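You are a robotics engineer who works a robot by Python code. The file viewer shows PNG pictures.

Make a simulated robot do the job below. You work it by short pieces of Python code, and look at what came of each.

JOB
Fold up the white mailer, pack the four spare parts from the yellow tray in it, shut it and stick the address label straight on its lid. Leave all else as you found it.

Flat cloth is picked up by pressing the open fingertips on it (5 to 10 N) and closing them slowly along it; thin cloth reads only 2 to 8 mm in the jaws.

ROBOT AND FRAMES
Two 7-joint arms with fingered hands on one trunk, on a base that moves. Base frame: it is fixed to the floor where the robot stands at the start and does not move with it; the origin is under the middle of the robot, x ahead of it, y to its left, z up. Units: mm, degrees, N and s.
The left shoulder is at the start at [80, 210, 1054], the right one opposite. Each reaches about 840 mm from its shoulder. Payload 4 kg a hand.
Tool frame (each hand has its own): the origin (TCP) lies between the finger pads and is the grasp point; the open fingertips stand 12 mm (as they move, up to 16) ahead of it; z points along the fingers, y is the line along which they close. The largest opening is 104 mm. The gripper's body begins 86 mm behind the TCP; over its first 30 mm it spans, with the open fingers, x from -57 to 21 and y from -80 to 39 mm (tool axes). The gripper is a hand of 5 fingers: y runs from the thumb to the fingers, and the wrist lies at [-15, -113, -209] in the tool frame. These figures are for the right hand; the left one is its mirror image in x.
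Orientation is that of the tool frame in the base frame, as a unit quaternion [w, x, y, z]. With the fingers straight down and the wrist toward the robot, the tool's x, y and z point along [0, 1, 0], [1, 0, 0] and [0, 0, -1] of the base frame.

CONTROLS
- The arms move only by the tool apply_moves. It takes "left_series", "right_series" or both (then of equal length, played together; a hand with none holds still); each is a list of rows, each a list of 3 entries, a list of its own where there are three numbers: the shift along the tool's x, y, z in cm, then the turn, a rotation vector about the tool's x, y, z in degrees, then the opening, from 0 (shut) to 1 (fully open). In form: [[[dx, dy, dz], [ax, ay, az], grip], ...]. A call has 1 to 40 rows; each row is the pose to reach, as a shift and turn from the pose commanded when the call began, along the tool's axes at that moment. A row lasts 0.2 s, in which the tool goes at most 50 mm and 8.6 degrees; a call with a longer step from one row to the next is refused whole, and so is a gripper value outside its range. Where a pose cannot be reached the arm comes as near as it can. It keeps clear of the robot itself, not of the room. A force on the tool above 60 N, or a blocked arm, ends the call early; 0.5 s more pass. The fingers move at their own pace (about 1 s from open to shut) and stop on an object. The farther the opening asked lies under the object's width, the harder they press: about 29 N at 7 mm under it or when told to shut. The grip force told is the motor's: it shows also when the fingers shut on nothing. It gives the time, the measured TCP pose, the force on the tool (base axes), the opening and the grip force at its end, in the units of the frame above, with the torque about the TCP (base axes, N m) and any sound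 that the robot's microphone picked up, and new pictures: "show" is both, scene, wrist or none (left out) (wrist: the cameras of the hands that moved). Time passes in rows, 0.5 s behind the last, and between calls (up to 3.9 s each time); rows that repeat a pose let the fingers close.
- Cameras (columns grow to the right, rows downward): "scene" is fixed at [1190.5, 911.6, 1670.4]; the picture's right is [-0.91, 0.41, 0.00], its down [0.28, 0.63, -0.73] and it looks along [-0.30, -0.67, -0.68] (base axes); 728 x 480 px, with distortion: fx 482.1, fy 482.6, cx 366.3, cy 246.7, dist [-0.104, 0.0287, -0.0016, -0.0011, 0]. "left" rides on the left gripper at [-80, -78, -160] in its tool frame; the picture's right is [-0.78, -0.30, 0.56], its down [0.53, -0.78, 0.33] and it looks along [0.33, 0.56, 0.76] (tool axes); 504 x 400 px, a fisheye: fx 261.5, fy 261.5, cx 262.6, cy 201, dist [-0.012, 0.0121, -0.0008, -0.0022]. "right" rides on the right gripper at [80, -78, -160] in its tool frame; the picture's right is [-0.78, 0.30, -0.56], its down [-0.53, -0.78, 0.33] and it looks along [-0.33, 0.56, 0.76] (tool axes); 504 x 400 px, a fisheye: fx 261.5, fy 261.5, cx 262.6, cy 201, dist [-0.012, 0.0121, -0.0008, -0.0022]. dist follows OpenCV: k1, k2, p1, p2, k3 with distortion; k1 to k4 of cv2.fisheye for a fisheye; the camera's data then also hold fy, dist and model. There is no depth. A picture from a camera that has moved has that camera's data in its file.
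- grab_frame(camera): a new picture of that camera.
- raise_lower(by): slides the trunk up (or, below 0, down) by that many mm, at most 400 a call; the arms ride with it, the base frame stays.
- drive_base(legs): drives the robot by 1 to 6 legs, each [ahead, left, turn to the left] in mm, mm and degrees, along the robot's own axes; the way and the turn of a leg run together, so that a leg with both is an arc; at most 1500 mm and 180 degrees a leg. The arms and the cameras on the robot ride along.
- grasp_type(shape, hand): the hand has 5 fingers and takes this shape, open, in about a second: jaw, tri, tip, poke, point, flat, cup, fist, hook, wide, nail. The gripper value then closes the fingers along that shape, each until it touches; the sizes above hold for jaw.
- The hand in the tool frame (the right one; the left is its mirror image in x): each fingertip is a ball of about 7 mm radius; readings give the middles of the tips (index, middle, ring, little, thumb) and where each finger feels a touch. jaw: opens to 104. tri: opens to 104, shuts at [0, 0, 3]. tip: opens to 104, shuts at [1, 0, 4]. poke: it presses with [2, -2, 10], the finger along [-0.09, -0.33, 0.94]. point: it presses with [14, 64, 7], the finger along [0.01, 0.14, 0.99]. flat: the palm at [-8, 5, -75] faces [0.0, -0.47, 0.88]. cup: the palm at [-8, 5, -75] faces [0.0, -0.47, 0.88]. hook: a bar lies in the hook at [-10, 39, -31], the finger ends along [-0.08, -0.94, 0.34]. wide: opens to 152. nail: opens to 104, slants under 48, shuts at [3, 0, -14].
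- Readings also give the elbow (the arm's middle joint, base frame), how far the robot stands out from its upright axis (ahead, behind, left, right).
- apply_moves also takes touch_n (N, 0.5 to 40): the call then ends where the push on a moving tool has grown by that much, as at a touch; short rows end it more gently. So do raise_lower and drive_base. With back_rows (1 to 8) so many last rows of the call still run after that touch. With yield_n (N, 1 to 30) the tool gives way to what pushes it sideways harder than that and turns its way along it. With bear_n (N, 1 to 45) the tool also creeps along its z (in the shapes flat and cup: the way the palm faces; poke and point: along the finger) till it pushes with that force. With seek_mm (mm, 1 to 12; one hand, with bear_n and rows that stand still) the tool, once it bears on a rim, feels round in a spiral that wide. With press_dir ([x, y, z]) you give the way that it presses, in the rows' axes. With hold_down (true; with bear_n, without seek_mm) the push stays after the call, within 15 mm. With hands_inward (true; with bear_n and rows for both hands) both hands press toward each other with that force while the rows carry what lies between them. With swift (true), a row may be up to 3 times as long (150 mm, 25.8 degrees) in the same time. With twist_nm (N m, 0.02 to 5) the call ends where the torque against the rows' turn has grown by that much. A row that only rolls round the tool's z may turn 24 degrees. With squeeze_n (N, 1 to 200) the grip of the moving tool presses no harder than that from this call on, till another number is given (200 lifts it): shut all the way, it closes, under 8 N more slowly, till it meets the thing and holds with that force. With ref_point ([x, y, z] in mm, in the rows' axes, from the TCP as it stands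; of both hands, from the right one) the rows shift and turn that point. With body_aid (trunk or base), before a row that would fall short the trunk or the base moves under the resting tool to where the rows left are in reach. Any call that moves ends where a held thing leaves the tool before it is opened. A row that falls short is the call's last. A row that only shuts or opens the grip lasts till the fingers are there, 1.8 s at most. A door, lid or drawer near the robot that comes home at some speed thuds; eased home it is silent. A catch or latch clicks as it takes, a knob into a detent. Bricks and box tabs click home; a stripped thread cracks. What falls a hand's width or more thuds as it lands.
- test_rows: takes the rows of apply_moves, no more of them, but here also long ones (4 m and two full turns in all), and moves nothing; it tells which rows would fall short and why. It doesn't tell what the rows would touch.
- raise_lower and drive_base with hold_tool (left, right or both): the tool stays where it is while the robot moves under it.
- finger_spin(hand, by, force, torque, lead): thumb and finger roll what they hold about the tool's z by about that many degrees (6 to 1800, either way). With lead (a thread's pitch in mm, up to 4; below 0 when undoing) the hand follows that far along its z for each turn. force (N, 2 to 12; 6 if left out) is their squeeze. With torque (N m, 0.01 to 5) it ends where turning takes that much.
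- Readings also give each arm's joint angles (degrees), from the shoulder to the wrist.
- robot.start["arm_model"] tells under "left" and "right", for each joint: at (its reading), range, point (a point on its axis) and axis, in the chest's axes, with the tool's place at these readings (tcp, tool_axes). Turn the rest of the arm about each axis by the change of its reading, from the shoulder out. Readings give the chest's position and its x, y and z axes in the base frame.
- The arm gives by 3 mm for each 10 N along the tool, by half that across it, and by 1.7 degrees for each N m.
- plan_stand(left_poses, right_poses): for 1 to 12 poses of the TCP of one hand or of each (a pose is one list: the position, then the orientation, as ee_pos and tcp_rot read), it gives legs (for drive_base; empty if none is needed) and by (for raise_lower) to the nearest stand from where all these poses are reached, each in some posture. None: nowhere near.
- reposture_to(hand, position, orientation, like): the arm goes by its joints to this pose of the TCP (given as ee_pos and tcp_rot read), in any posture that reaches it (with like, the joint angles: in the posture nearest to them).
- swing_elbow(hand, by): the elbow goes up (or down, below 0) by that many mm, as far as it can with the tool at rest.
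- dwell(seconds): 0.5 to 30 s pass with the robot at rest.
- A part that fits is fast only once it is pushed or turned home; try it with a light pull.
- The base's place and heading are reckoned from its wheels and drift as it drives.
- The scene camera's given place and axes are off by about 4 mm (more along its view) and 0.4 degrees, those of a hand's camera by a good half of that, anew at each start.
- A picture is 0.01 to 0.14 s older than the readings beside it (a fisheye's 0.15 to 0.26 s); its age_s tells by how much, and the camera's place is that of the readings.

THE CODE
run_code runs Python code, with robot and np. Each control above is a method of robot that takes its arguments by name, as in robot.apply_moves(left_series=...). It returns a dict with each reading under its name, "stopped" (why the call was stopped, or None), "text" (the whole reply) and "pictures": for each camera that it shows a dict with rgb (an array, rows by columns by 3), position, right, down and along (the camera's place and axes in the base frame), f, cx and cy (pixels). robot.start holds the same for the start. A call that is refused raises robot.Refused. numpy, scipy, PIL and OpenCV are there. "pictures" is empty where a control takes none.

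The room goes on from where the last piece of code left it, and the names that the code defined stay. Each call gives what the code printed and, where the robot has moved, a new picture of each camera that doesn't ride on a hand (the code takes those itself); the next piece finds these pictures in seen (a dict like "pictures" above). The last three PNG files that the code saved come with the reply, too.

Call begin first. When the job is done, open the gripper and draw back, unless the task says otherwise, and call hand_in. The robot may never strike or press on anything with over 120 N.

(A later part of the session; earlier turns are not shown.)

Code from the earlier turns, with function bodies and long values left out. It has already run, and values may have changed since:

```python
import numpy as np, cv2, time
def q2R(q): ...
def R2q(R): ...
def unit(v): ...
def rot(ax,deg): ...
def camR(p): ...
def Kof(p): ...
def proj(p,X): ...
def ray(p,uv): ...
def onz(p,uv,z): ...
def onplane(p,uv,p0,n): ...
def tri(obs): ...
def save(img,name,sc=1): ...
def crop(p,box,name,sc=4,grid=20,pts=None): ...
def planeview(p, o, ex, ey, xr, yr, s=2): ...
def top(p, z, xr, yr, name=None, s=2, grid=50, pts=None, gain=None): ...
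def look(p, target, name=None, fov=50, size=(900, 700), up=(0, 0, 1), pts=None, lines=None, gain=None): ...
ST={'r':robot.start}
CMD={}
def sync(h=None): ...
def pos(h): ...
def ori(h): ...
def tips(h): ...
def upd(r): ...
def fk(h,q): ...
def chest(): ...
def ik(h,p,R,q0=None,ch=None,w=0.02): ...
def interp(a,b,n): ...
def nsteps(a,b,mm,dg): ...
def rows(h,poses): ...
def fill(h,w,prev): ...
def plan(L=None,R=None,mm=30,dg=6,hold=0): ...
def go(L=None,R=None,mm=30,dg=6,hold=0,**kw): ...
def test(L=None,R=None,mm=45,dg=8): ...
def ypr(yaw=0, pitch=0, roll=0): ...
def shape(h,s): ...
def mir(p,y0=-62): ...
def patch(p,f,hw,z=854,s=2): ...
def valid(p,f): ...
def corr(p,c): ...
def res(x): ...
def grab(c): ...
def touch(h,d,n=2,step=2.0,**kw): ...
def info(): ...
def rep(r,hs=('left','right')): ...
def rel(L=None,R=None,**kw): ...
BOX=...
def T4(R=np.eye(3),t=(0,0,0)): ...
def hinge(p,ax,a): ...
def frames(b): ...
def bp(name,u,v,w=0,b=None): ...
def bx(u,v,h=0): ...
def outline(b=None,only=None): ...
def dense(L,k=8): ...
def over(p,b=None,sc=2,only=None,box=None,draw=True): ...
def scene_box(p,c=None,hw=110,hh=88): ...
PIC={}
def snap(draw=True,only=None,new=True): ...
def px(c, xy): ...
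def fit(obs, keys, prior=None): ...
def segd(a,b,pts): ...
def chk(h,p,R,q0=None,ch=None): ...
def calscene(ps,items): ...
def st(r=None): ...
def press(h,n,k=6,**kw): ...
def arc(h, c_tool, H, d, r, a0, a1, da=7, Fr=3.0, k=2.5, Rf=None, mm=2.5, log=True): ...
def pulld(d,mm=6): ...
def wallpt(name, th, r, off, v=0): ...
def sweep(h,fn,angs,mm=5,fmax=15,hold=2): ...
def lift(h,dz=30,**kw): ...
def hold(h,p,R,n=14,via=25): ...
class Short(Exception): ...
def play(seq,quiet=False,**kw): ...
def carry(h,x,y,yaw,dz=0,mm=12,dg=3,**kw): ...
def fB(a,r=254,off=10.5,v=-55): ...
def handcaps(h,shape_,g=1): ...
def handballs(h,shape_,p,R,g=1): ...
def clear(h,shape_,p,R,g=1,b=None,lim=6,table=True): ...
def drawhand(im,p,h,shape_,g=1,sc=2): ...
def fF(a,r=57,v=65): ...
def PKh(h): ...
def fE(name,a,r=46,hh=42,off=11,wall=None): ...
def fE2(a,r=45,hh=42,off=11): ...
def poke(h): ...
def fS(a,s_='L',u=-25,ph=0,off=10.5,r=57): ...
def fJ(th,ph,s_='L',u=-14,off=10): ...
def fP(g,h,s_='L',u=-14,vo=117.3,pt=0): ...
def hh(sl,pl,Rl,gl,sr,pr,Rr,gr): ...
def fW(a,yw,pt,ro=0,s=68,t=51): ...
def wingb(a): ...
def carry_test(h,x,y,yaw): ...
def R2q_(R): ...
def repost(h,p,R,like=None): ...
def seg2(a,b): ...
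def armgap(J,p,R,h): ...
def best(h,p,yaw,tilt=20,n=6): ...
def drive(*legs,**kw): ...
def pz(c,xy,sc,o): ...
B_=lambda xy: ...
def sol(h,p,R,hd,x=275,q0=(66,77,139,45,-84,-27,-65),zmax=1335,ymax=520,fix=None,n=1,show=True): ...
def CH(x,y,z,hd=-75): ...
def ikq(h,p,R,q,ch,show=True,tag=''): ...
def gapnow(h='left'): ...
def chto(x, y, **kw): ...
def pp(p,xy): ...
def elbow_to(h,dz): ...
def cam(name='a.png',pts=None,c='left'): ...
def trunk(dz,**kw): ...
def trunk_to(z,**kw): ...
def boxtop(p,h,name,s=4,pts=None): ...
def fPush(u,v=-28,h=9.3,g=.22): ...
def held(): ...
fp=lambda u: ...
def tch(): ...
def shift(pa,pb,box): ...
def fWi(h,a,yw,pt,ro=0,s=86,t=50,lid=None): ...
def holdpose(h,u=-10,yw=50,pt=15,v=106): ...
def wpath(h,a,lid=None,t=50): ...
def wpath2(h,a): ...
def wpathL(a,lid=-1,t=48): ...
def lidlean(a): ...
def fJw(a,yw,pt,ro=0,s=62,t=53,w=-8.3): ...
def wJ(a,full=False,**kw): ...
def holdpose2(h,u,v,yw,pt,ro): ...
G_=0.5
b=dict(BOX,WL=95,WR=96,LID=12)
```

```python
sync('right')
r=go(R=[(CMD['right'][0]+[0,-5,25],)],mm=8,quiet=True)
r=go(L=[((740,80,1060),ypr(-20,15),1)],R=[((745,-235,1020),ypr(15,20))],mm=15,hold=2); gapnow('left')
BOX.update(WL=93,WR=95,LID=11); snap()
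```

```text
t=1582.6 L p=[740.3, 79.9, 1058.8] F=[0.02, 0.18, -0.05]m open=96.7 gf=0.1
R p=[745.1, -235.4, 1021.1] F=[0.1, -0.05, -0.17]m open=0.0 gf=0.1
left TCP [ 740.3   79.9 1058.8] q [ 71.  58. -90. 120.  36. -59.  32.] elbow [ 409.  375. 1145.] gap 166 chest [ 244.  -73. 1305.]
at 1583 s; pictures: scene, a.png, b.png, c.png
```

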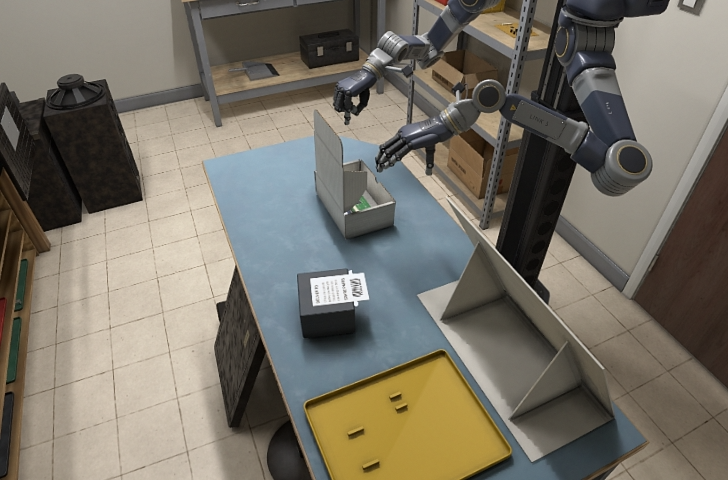

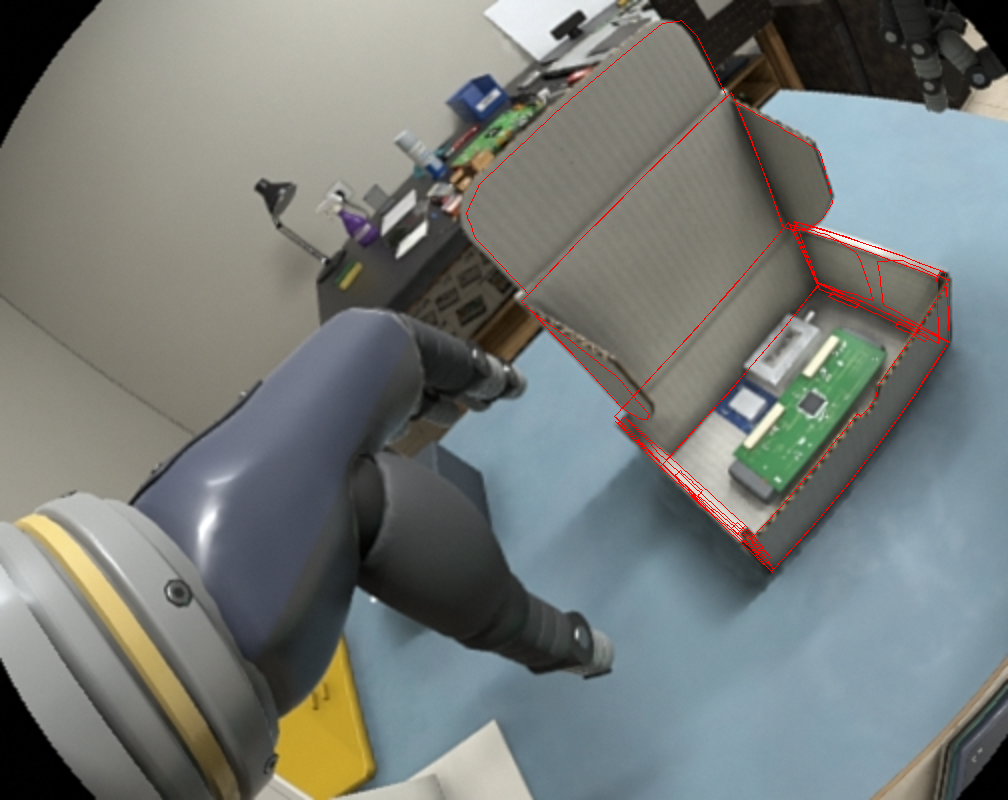

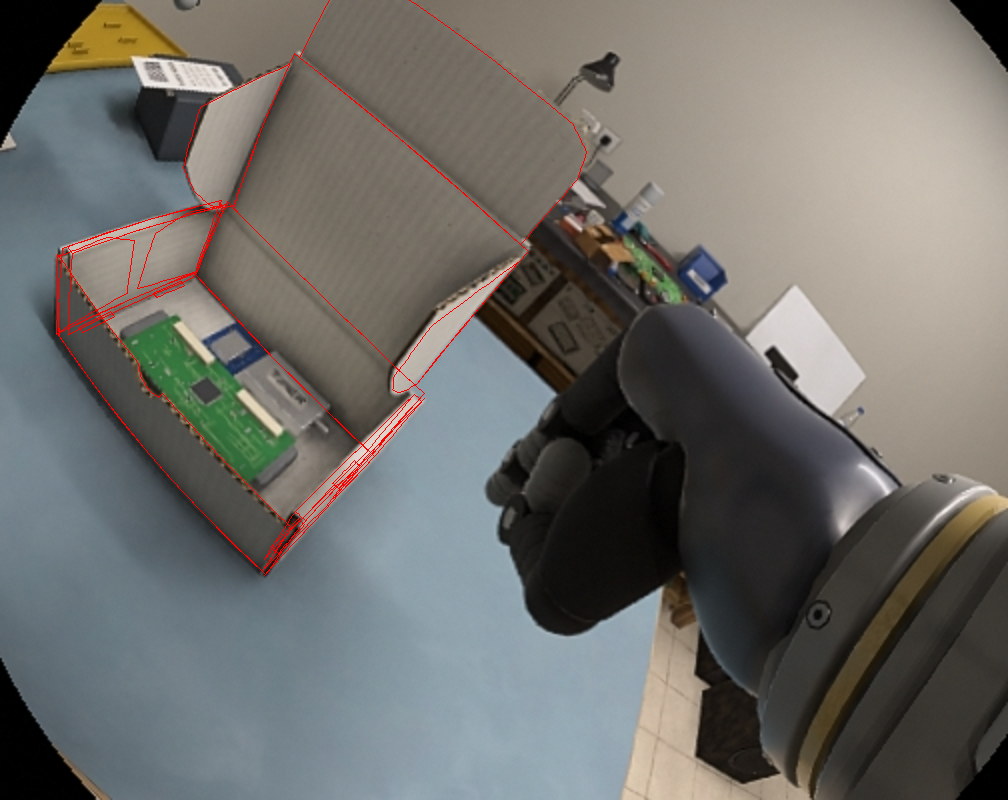

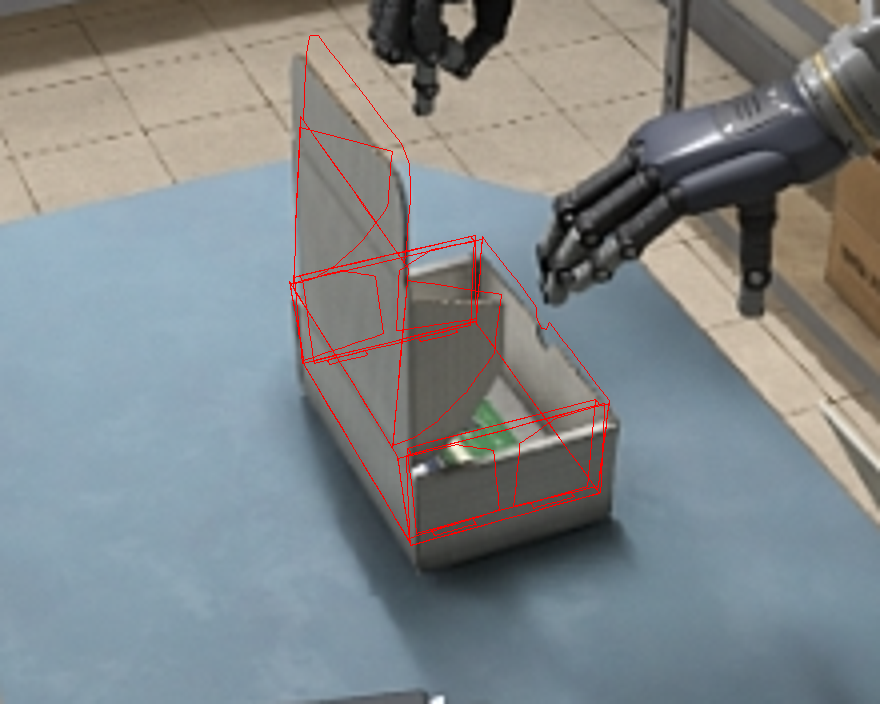

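```python
BOX.update(WL=93,WR=95,LID=10)
def fT(lid,T,lag=0,r_=28,v0=-20,full=False,yw=0):
    b=dict(BOX,LID=lid,T=T); R=ypr(BOX['yaw'],lid-(90-BOX['B'])+T+lag)
    R=R@rot([0,1,0],yw)
    o=(bp('T',268+r_,v0,0,b)-R@np.array([0,0,3.5]),R); return (o,b) if full else o
print(sorted(set(n for n,c,r_ in handballs('right','jaw',np.zeros(3),np.eye(3),0))))
qr=ST['r']['right_joint angles']; ql=ST['r']['left_joint angles']; c,C=chest(); ch=(c+[0,0,-40],C)
pH,RH=holdpose2('left',-18,106,30,22,12); print(clear('left','poke',pH,RH,1,None,lim=15)); ql=ikq('left',pH,RH,ql,ch)
cl=pH+RH@[-80,-78,-160]
for lid,T,lag in [(10,0,0),(-22,0,0),(-16,30,5),(-16,60,8),(-16,80,8),(-16,100,8)]:
    (p,R),b=fT(lid,T,lag,full=True); qr=ikq('right',p,R,qr,ch,tag=str((lid,T))); cr=p+R@[80,-78,-160]
    print('    ',clear('right','jaw',p,R,0.03,b,lim=15),'|',hh('poke',pH,RH,1,'jaw',p,R,0),'cam-cam %.0f'%np.linalg.norm(cl-cr),cr.round(),'wrist',(p+R@[-15,-113,-209]).round())
print(cl)
```

```text
['brk', 'cam', 'i0', 'i1', 'i2', 'l0', 'l1', 'l2', 'm0', 'm1', 'm2', 'palm', 'r0', 'r1', 'r2', 't0', 't1', 't2', 'wrist', 'wrist2']
i2-PL:-2 i2-SL:1 i2-IL:2 i2-FL:9 m0-WL:11 m1-WL:12 i0-WL:13 i1-WL:14
 [783.  36. 937.] q [ 68.  51. -96.  95.  66. -29.  -5.] err 0.0 0.0 elbow [ 412.  353. 1077.] gap 83
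(10, 0) [ 858.  -95. 1085.] q [  8.  76. -67.  75.  34. -83.  55.] err 0.0 0.0 elbow [ 590. -360. 1185.] gap 308
     l2-T:-1 m2-T:-1 r2-T:-1 i2-T:-1 t2-T:0 t1-T:6 l1-T:8 r1-T:9 i1-T:9 m1-T:9 | palm-t2:148 cam-cam 224 [ 765.  -15. 1237.] wrist [ 725. -110. 1282.]
(-22, 0) [ 945.  -96. 1069.] q [-18.  93. -48.   2.  45. -76.  18.] err 18.3 8.4 elbow [ 604. -224. 1267.] gap 340
     r2-T:-1 l2-T:-1 i2-T:-1 m2-T:-1 t2-T:0 t1-T:6 l1-T:8 r1-T:9 i1-T:9 m1-T:9 | palm-t2:193 cam-cam 363 [ 947.  -16. 1247.] wrist [ 937. -111. 1306.]
(-16, 30) [ 913.  -95. 1077.] q [  3.  68. -57.  68.  17. -74.  48.] err 0.0 0.0 elbow [ 580. -331. 1141.] gap 301
     l2-T:-3 r2-T:-2 i2-T:-1 m2-T:-1 t2-T:0 l1-T:5 r1-T:7 i1-T:8 m1-T:8 t1-T:8 r0-T:14 l0-T:14 i0-T:15 | palm-t0:159 cam-cam 227 [ 797.  -15. 1212.] wrist [ 751. -110. 1251.]
(-16, 60) [ 898.  -95. 1070.] q [ 13.  50. -72.  83. -31. -60.  76.] err 0.0 0.0 elbow [ 522. -366. 1068.] gap 284
     l2-T:-4 r2-T:-2 i2-T:-1 m2-T:-1 t2-T:0 l1-T:4 r1-T:6 i1-T:7 m1-T:7 t1-T:10 r0-T:12 i0-T:13 l0-T:13 m0-T:13 | cam-cam:74 cam-cam 129 [ 727.  -15. 1120.] wrist [ 667. -109. 1128.]
(-16, 80) [ 891.  -95. 1061.] q [ 15.  47. -86.  75. -63. -63. 106.] err 0.0 0.0 elbow [ 512. -373. 1061.] gap 282
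     l2-T:-4 r2-T:-2 i2-T:-1 m2-T:-1 t2-T:0 l1-T:4 r1-T:6 i1-T:7 m1-T:7 t1-T:10 r0-T:12 i0-T:13 l0-T:13 m0-T:13 | cam-cam:57 cam-cam 109 [ 714.  -14. 1051.] wrist [ 654. -109. 1037.]
(-16, 100) [ 887.  -95. 1051.] q [  7.  48. -94.  55. -82. -79. 131.] err 0.0 0.0 elbow [ 527. -344. 1065.] gap 272
     l2-T:-4 r2-T:-2 i2-T:-1 m2-T:-1 t2-T:0 wrist2-F:2 l1-T:4 r1-T:6 i1-T:7 m1-T:7 t1-T:10 r0-T:12 i0-T:13 l0-T:13 m0-T:13 | t0-cam:41 cam-cam 145 [724. -14. 980.] wrist [ 673. -109.  947.]
[ 641.8   66.2 1067.9]
at 1583 s; pictures: none, as the robot has not moved
```

```python
def pT(T,full=False,**kw): return fT(np.interp(T,[0,25,55,80,105],[10,3,-10,-20,-23]),T,np.interp(T,[0,15,40],[0,3,6]),full=full,**kw)
qr=ST['r']['right_joint angles']
for T in (0,15,30,45,60,80,102):
    (p,R),b=pT(T,True); qr=ikq('right',p,R,qr,ch,tag=str(T))
    print('    ',' '.join(x for x in clear('right','jaw',p,R,0.03,b,lim=25).split() if not x.split(':')[0].endswith('-T')),'|',hh('poke',pH,RH,1,'jaw',p,R,0))
r=trunk_to(1270,hold_tool='both')
shape('right','jaw')
p0,R0=pT(0); ez=R0[:,2]
Rs=[((770,-200,1130),ypr(5,12),.5),(p0-ez*75,R0,.4)]
t=test(R=Rs+[(p0,R0)]+[pT(T) for T in range(10,105,10)])
```

```text
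0 [ 858.  -95. 1085.] q [  8.  76. -67.  75.  34. -83.  55.] err 0.0 0.0 elbow [ 590. -360. 1185.] gap 308
     m2-LID:21 i2-LID:21 t2-LID:22 r2-LID:25 | palm-t2:148
15 [ 861.  -95. 1084.] q [ 12.  71. -73.  85.  19. -78.  63.] err 0.0 0.0 elbow [ 577. -378. 1162.] gap 299
     t2-LID:22 m2-LID:22 i2-LID:22 | cam-cam:143
30 [ 867.  -95. 1082.] q [ 14.  67. -79.  89.   3. -73.  72.] err 0.0 0.0 elbow [ 565. -387. 1143.] gap 293
     t2-LID:21 m2-LID:22 i2-LID:22 | cam-cam:108
45 [ 878.  -95. 1078.] q [ 16.  63. -84.  88. -12. -69.  80.] err 0.0 0.0 elbow [ 556. -391. 1127.] gap 288
     t2-LID:21 m2-LID:22 i2-LID:22 | cam-cam:83
60 [ 888.  -95. 1071.] q [ 16.  60. -88.  85. -26. -66.  89.] err 0.0 0.0 elbow [ 549. -390. 1115.] gap 285
     t2-LID:21 m2-LID:22 i2-LID:22 | cam-cam:65
80 [ 900.  -95. 1060.] q [ 15.  58. -95.  77. -45. -66. 106.] err 0.0 0.0 elbow [ 546. -383. 1106.] gap 282
     t2-LID:21 m2-LID:22 i2-LID:22 | cam-cam:59
102 [ 901.  -95. 1048.] q [   7.   55. -103.   58.  -65.  -79.  129.] err 0.0 0.0 elbow [ 551. -350. 1098.] gap 269
     wrist2-F:15 t2-LID:17 m2-LID:22 i2-LID:22 | t0-cam:40
every row is in reach
right fingertips at the last pose, as now bent (base frame): [[917.0, -89.0, 1099.0], [917.0, -106.0, 1101.0], [914.0, -122.0, 1099.0], [896.0, -139.0, 1100.0], [893.0, -96.0, 991.0]]
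at 1587 s; pictures: scene
```

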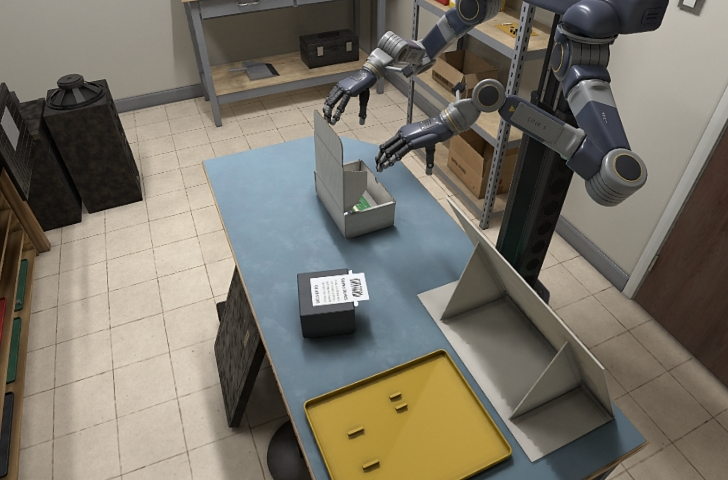

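```python
poke('left')
r=go(L=[(pH+[-10,15,60],RH)],R=[((750,-220,1175),ypr(3,12),.4)],mm=20,quiet=True)
r=go(L=[(pH+[0,0,14],RH)],R=[(p0-ez*85,R0,.4)],mm=20); gapnow('left')
r=go(R=[(p0-ez*55,R0,.4)],mm=15,hold=2); info(); snap()
```

```text
t=1598.1 L p=[782.3, 36.6, 950.2] F=[-0.3, -0.4, 0.4] open=0.0 gf=0.0
R p=[848.1, -96.5, 1168.6] F=[0.8, 0.9, 0.2] open=41.8 gf=0.0
left TCP [782.3  36.6 950.2] q [ 68.  53. -97.  97.  64. -30.  -1.] elbow [ 415.  360. 1092.] gap 89 chest [ 245.  -72. 1271.]
t=1599.5 R p=[853.0, -95.9, 1139.5] F=[-0.04, 0.14, -0.09]m open=41.8 gf=0.2
left elbow [417.6, 361.4, 1092.5] q [68.4, 53.3, -97.2, 97.1, 64.5, -29.3, -1.0] tips [[782.5, 33.8, 948.1], [768.2, 48.1, 987.1]]
right elbow [598.1, -351.0, 1210.7] q [6.5, 80.2, -61.6, 76.0, 36.0, -90.4, 52.3] tips [[881.8, -90.3, 1138.1], [824.5, -95.9, 1133.8]]
at 1599 s; pictures: scene, a.png, b.png, c.png
```

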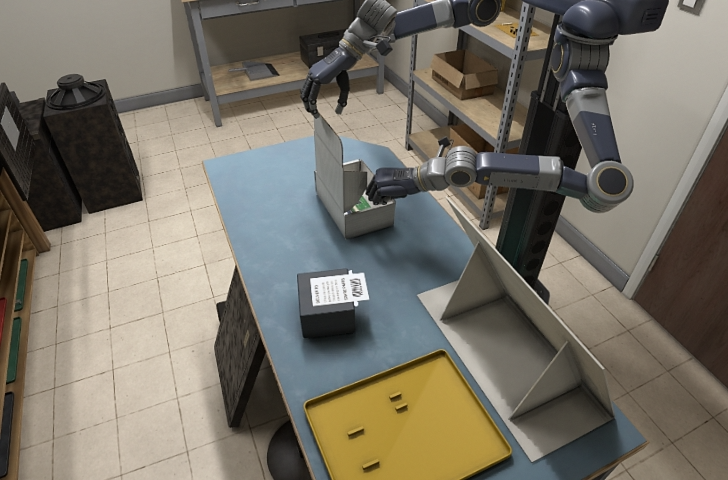

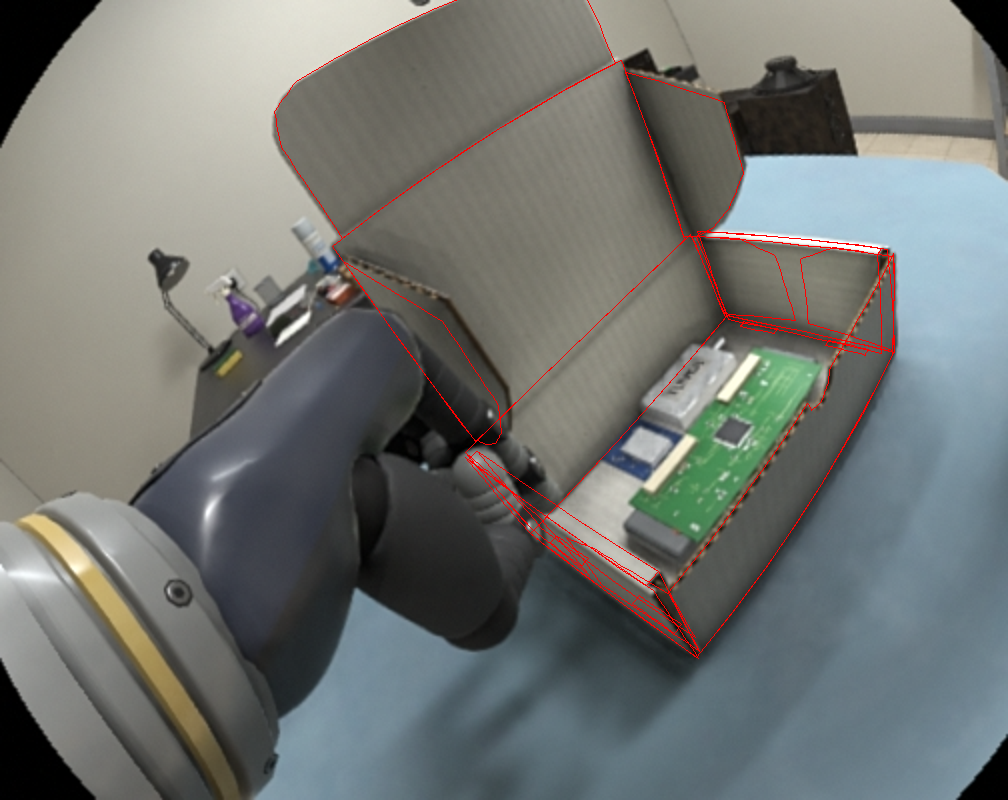

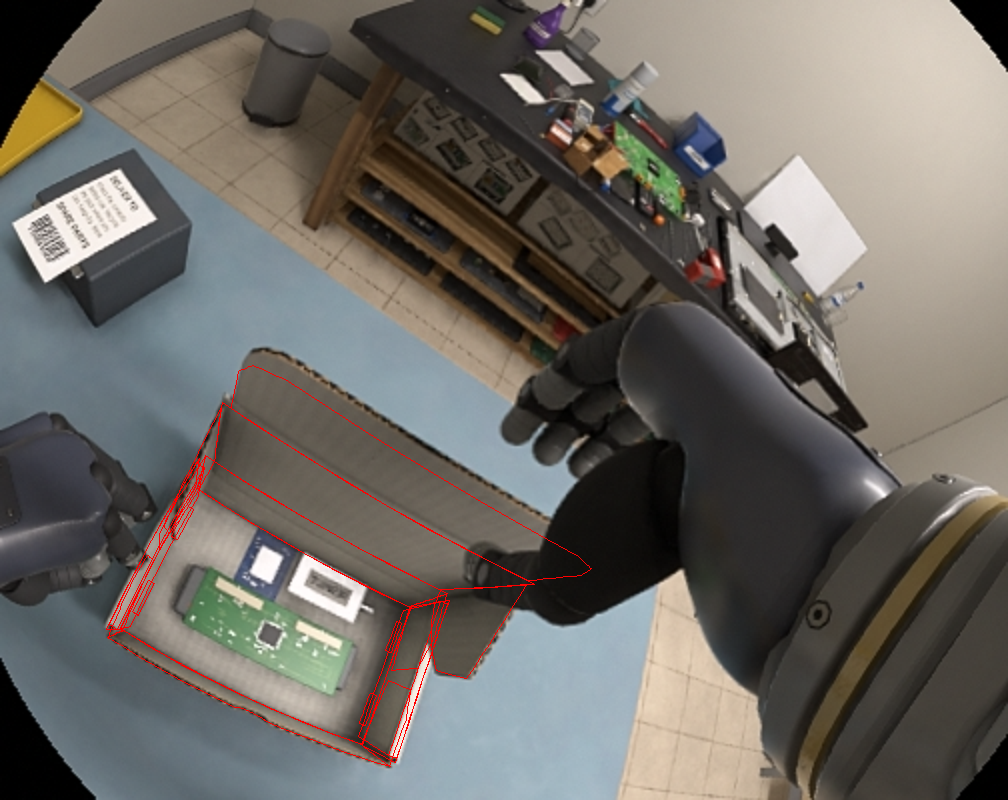

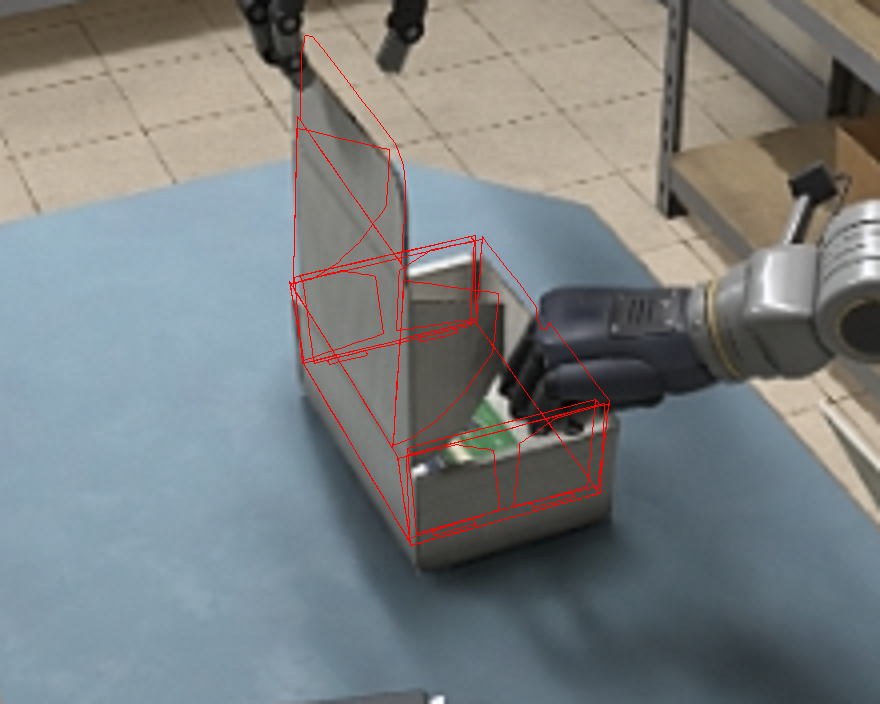

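```python
r=hold('left',pH,RH,20,via=12); gapnow('left')
r=go(R=[(p0+[2,0,0],R0,.4)],mm=12,hold=1)
r=go(R=[(None,None,0.15)],hold=2,squeeze_n=30,quiet=True)
r=go(R=[(None,None,0)],hold=4,squeeze_n=30); print(r['right_fingertips'],r.get('right_touch'),r['right_ft_torque'])
OFF=np.array([2.,0,0])
def stepT(Ts,fmax=14):
    global OFF
    for T in Ts:
        (p,R),b=pT(T,True)
        r=go(R=[(p+OFF,R,0)],mm=5,dg=3,hold=3,quiet=True)
        F=np.array(r['right_mean force']); el=unit(bp('LID',268,0,0,b)-bp('LID',140,0,0,b)); fl=F@el
        OFF+=el*np.clip(fl/5,-2,2)*(abs(fl)>1.5)+np.array([0,np.clip(F[1]/8,-1,1)*(abs(F[1])>1.5),0])
        print('T',T,'F',F,'along lid %.1f'%fl,'tq',r['right_ft_torque'],'open',r['right_opening'],'OFF',OFF.round(1),'| L',r.get('left_mean force'),r['stopped'] or '')
        if r['stopped'] or np.linalg.norm(F)>fmax: return False
    return True
ok=stepT([8,16,25,35,45])
PIC['left']=grab('left'); PIC['right']=grab('right'); b=pT(45,True)[1]
over(PIC['left'],b).save('a.png'); over(PIC['right'],b).save('b.png')
```

```text
t=1602.6 L p=[783.1, 36.2, 933.7] F=[-1.85, 0.96, 14.43]m open=0.0 gf=0.0
  left_still pressing with: 20
  left_touch: [[2.0, 2.8, 10.3], None, None, None, None]
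left TCP [783.1  36.2 933.7] q [ 69.  51. -99.  94.  67. -26.  -6.] elbow [ 411.  356. 1087.] gap 83 chest [ 243.  -72. 1271.]
t=1604.6 R p=[861.2, -95.0, 1085.6] F=[-1.0, 0.5, 0.2] open=41.8 gf=0.2
  left_still pressing with: 20
  left_touch: [[2.1, 3.5, 10.8], None, None, None, None]
t=1606.4 STOP: stopped in row 3 (right hand): the held thing left the tool; the commanded pose is now the measured one
L p=[783.7, 36.3, 932.8] F=[-2.26, 0.33, 19.48]m open=0.0 gf=0.1
R p=[861.1, -95.1, 1085.8] F=[0.11, 0.15, -0.04]m open=14.6 gf=0.0
  left_still pressing with: 20
  left_touch: [[2.3, 3.0, 8.6], None, None, None, None]
left elbow [410.0, 358.3, 1085.5] q [68.7, 51.4, -99.2, 94.3, 66.6, -25.5, -5.6] tips [[783.0, 33.3, 929.7], [768.8, 48.2, 969.5]]
right elbow [590.6, -355.0, 1178.8] q [6.9, 73.9, -64.3, 74.5, 31.5, -84.3, 53.0] tips [[876.0, -89.3, 1082.8], [845.5, -95.9, 1081.1]]
Traceback (most recent call last):
  File "code199", line 3, in <module>
    r=go(R=[(None,None,0.15)],hold=2,squeeze_n=30,quiet=True)
  File "code39", line 23, in play
    rep(r); info(); raise Short(str(r.get('stopped')))
                    ^^^^^^^^^^^^^^^^^^^^^^^^^^^^^^^^^^
Short: stopped in row 3 (right hand): the held thing left the tool; the commanded pose is now the measured one
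at 1606 s; pictures: scene
```

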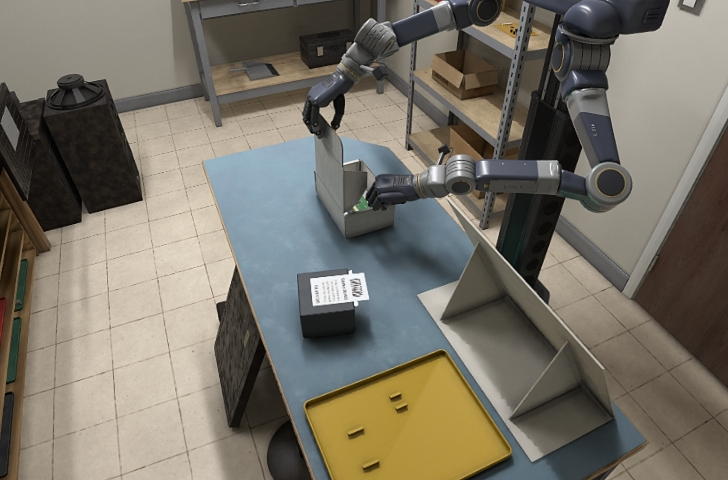

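```python
sync('right')
r=go(R=[(None,None,0)],hold=4,squeeze_n=30); print(r['right_fingertips'],r.get('right_touch'),r['right_ft_torque'])
OFF=CMD['right'][0]-p0; print(OFF)
def stepT(Ts,fmax=14):
    global OFF
    for T in Ts:
        (p,R),b=pT(T,True)
        r=go(R=[(p+OFF,R,0)],mm=5,dg=3,hold=3,quiet=True)
        F=np.array(r['right_mean force']); el=unit(bp('LID',268,0,0,b)-bp('LID',140,0,0,b)); fl=F@el
        OFF+=el*np.clip(fl/5,-2,2)*(abs(fl)>1.5)+np.array([0,np.clip(F[1]/8,-1,1)*(abs(F[1])>1.5),0])
        print('T',T,'F',F,'along lid %.1f'%fl,'tq',r['right_ft_torque'],'open',r['right_opening'],'OFF',OFF.round(1),'| L',r.get('left_mean force'),r['stopped'] or '')
        if r['stopped'] or np.linalg.norm(F)>fmax: return False
    return True
if r['right_gripper_force']>10: ok=stepT([8,16,25,35,45])
PIC['left']=grab('left'); PIC['right']=grab('right'); b=pT(45,True)[1]
over(PIC['left'],b).save('a.png'); over(PIC['right'],b).save('b.png')
```

```text
t=1608.2 R p=[860.7, -94.8, 1085.4] F=[-0.4, -0.12, 0.35]m open=0.0 gf=29.2
  left_still pressing with: 20
  left_touch: [[2.1, 5.0, 8.6], None, None, None, None]
  right_touch: [[5.3, 0.2, 4.1], [-10.5, 0.2, 2.6], [-27.0, -0.3, 0.6], [-43.8, 0.4, -11.3], [-0.1, -3.2, 3.2]]
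[[4.4, 4.6, 2.4], [-10.3, 5.3, 3.0], [-27.2, 5.0, 1.2], [-44.0, 4.3, -10.6], [-0.8, -7.0, 3.0]] [[5.3, 0.2, 4.1], [-10.5, 0.2, 2.6], [-27.0, -0.3, 0.6], [-43.8, 0.4, -11.3], [-0.1, -3.2, 3.2]] [-0.09, 0.04, 0.35]
[3.3 0.1 1.1]
T 8 F [-1.  -1.2  0.1] along lid 0.2 tq [-0.02, 0.11, 0.37] open 0.0 OFF [3.3 0.1 1.1] | L [-7.39, 3.31, 20.27] 
T 16 F [-1.5 -1.3  0.1] along lid 0.1 tq [-0.02, 0.18, 0.41] open 0.0 OFF [3.3 0.1 1.1] | L [-7.29, 3.65, 20.09] 
T 25 F [-1.9 -0.3  2. ] along lid 1.9 tq [-0.12, 0.26, 0.52] open 0.0 OFF [3.3 0.1 1.4] | L [-6.39, 2.9, 19.34] 
T 35 F [-2.7 -0.   2.9] along lid 2.6 tq [-0.21, 0.29, 0.53] open 0.0 OFF [3.4 0.1 2. ] | L [-4.96, 2.81, 19.07] 
T 45 F [-1.6  0.1  3.2] along lid 2.9 tq [-0.29, 0.3, 0.49] open 0.0 OFF [3.5 0.1 2.5] | L [-4.91, 2.18, 18.78]
at 1615 s; pictures: scene, a.png, b.png
```

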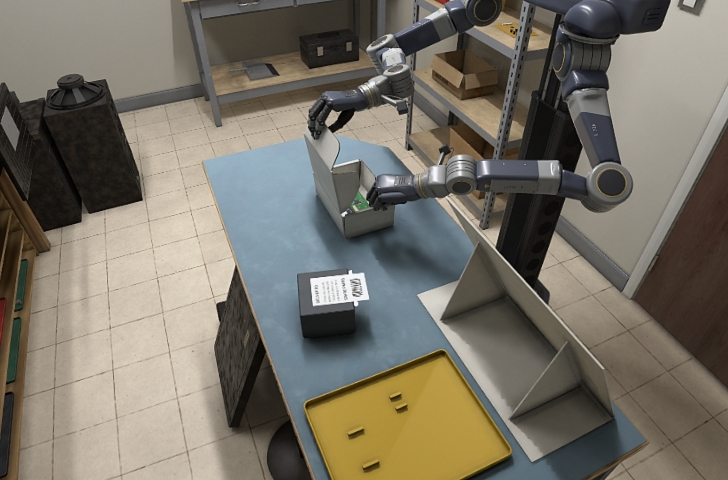

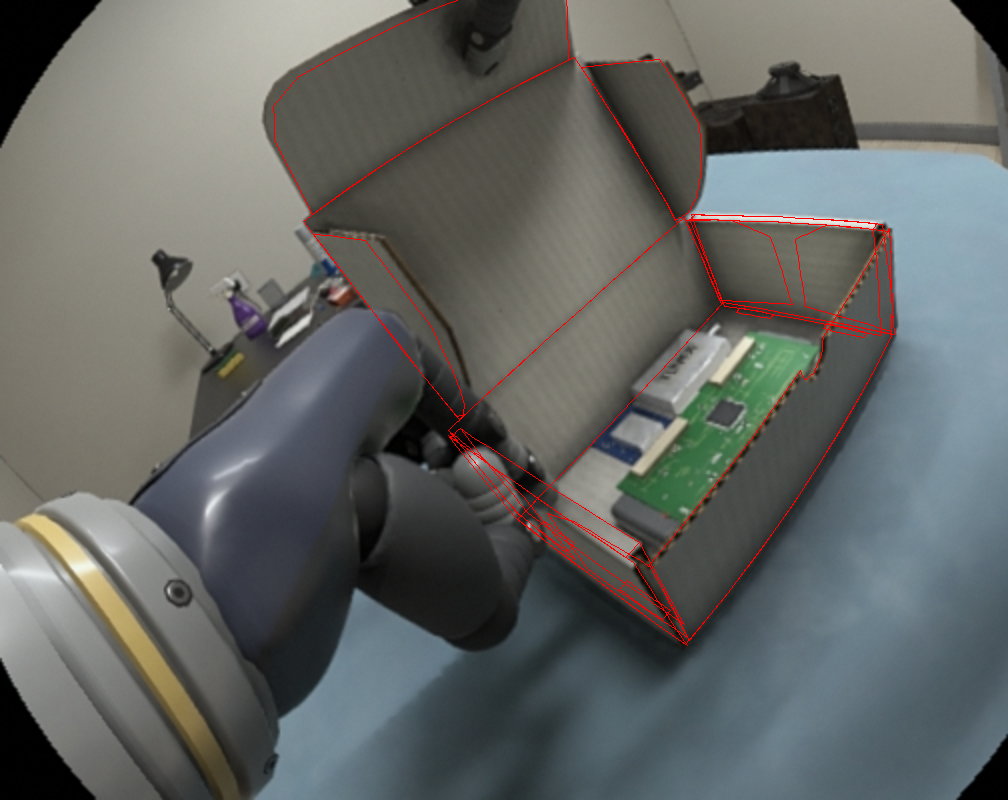

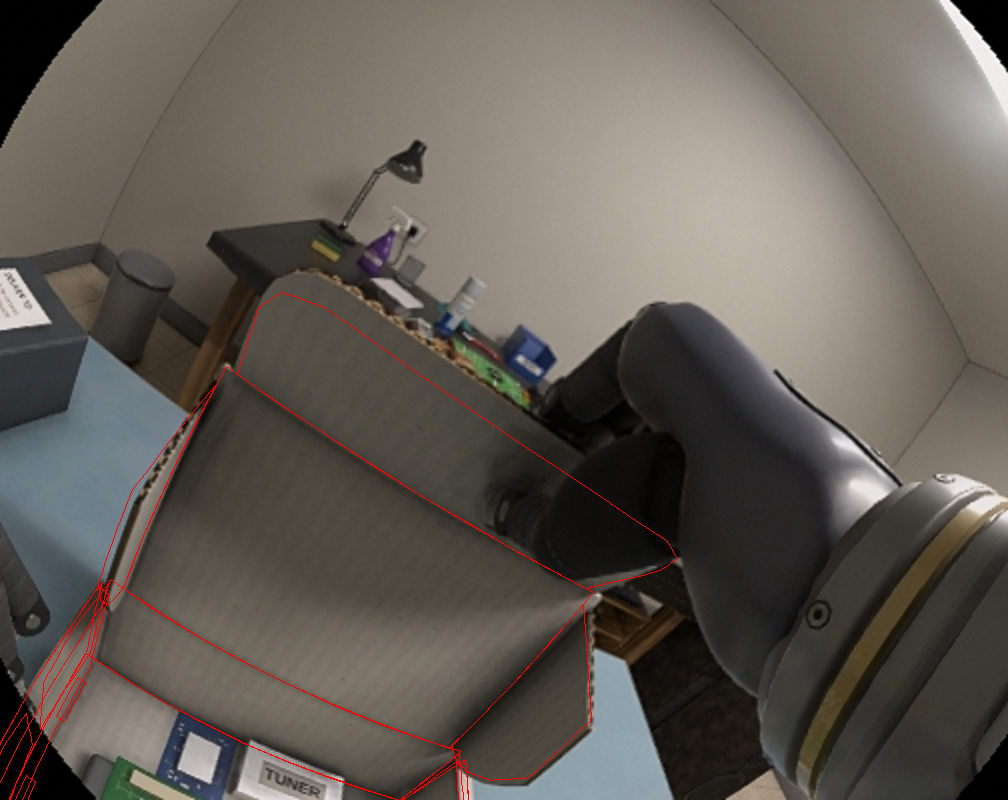

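```python
ok=stepT([55,65,75,85,93])
PIC['left']=grab('left'); PIC['right']=grab('right'); b=pT(93,True)[1]; b['T']=88
over(PIC['left'],b).save('a.png'); over(PIC['right'],b).save('b.png'); info()
```

```text
T 55 F [-1.9  0.2  3.9] along lid 3.3 tq [-0.37, 0.21, 0.48] open 0.0 OFF [3.6 0.1 3.2] | L [-5.03, 2.47, 18.76] 
T 65 F [-2.7 -1.3  2.9] along lid 1.9 tq [-0.41, 0.23, 0.47] open 0.0 OFF [3.8 0.1 3.5] | L [-4.82, 2.7, 18.88] 
T 75 F [-2.9 -1.5  0.8] along lid -0.4 tq [-0.3, 0.23, 0.4] open 0.0 OFF [3.8 0.1 3.5] | L [-4.59, 2.35, 19.12] 
T 85 F [-2.8 -1.   1.7] along lid 0.4 tq [-0.36, 0.19, 0.32] open 0.0 OFF [3.8 0.1 3.5] | L [-4.84, 2.44, 19.13] 
T 93 F [-2.8 -1.6  0.7] along lid -0.6 tq [-0.29, 0.21, 0.2] open 0.0 OFF [ 3.8 -0.1  3.5] | L [-4.29, 2.75, 18.97] 
left elbow [411.6, 355.4, 1085.7] q [68.8, 51.3, -99.3, 94.1, 66.8, -25.4, -5.8] tips [[784.0, 32.6, 931.6], [767.0, 48.8, 970.1]]
right elbow [532.0, -367.8, 1086.9] q [12.5, 51.7, -94.0, 67.6, -65.1, -68.2, 117.5] tips [[908.5, -85.3, 1060.9], [903.2, -96.8, 1049.0]]
at 1622 s; pictures: scene, a.png, b.png
```

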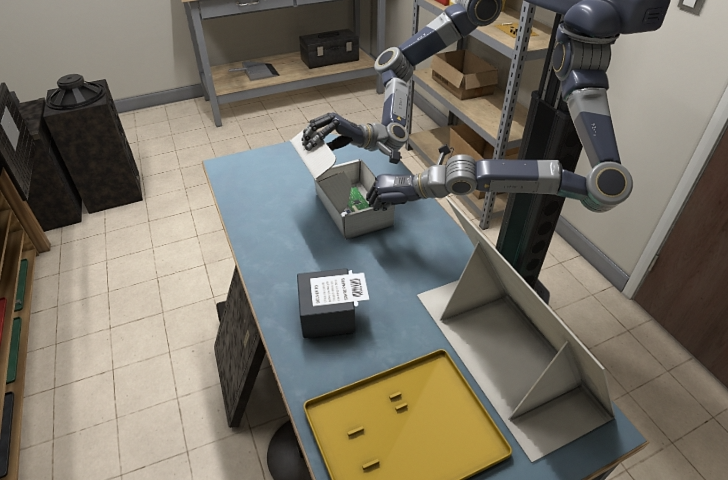

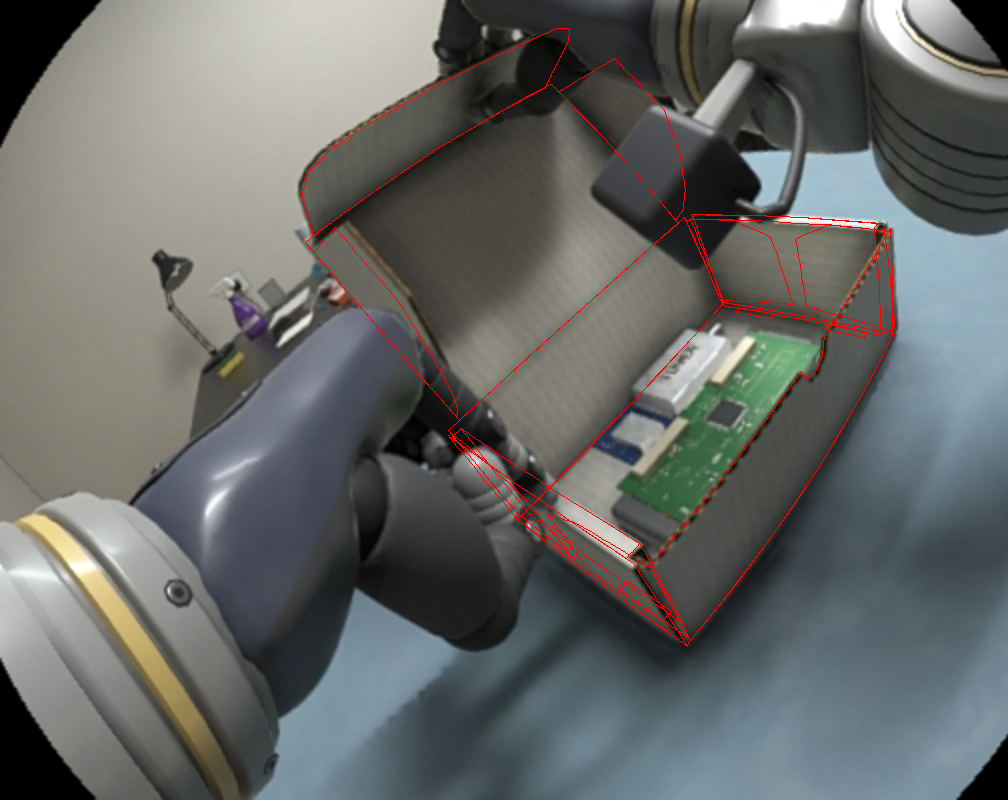

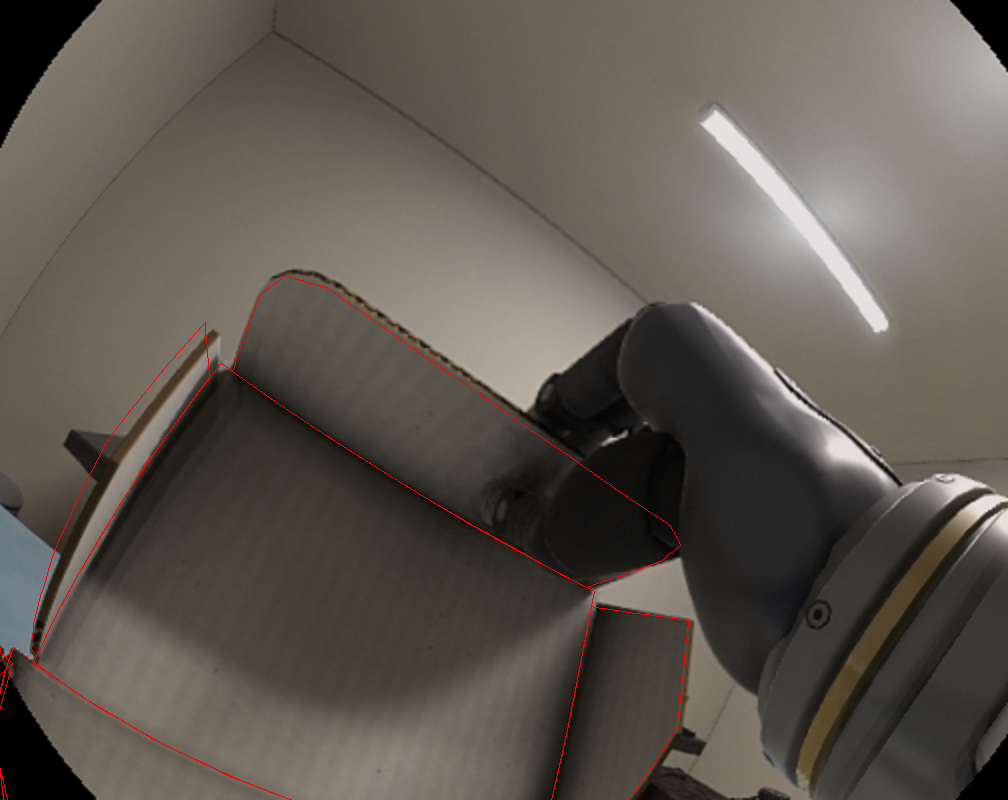

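```python
ok=stepT([99,104])
upd(robot.dwell(seconds=2))
PIC['right']=grab('right'); b=pT(104,True)[1]; b['T']=98; over(PIC['right'],b).save('c.png')
for lid,T,lag in [(-21,92,6),(-17,82,4),(-11,74,2),(-4,68,0),(3,66,0)]:
    (p,R),b=fT(lid,T,lag,full=True)
    r=go(R=[(p+OFF,R,0)],mm=5,dg=3,hold=3,quiet=True)
    F=np.array(r['right_mean force']); el=unit(bp('LID',268,0,0,b)-bp('LID',140,0,0,b)); fl=F@el
    OFF+=el*np.clip(fl/5,-2,2)*(abs(fl)>1.5)
    print(lid,T,'F',F,'tq',r['right_ft_torque'],OFF.round(1))
PIC['left']=grab('left'); PIC['right']=grab('right')
over(PIC['left'],b).save('a.png'); over(PIC['right'],b).save('b.png')
```

```text
T 99 F [-2.5 -1.8  1. ] along lid -0.2 tq [-0.29, 0.19, 0.18] open 0.0 OFF [ 3.8 -0.3  3.5] | L [-5.03, 2.69, 19.2] 
T 104 F [-2.6 -0.3  0.5] along lid -0.8 tq [-0.49, 0.15, 0.21] open 0.0 OFF [ 3.8 -0.3  3.5] | L [-4.87, 2.13, 18.98] 
-21 92 F [-3.   0.4  0.2] tq [-0.42, 0.19, 0.15] [ 3.8 -0.3  3.5]
-17 82 F [-2.4 -0.1 -0.2] tq [-0.34, 0.21, 0.25] [ 3.8 -0.3  3.5]
-11 74 F [-1.1  0.1 -0. ] tq [-0.26, 0.13, 0.17] [ 3.8 -0.3  3.5]
-4 68 F [-0.5  0.1  0. ] tq [-0.18, 0.12, 0.22] [ 3.8 -0.3  3.5]
3 66 F [ 0.5 -0.1  0. ] tq [-0.34, 0.13, 0.25] [ 3.8 -0.3  3.5]
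at 1636 s; pictures: scene, c.png, a.png, b.png
```

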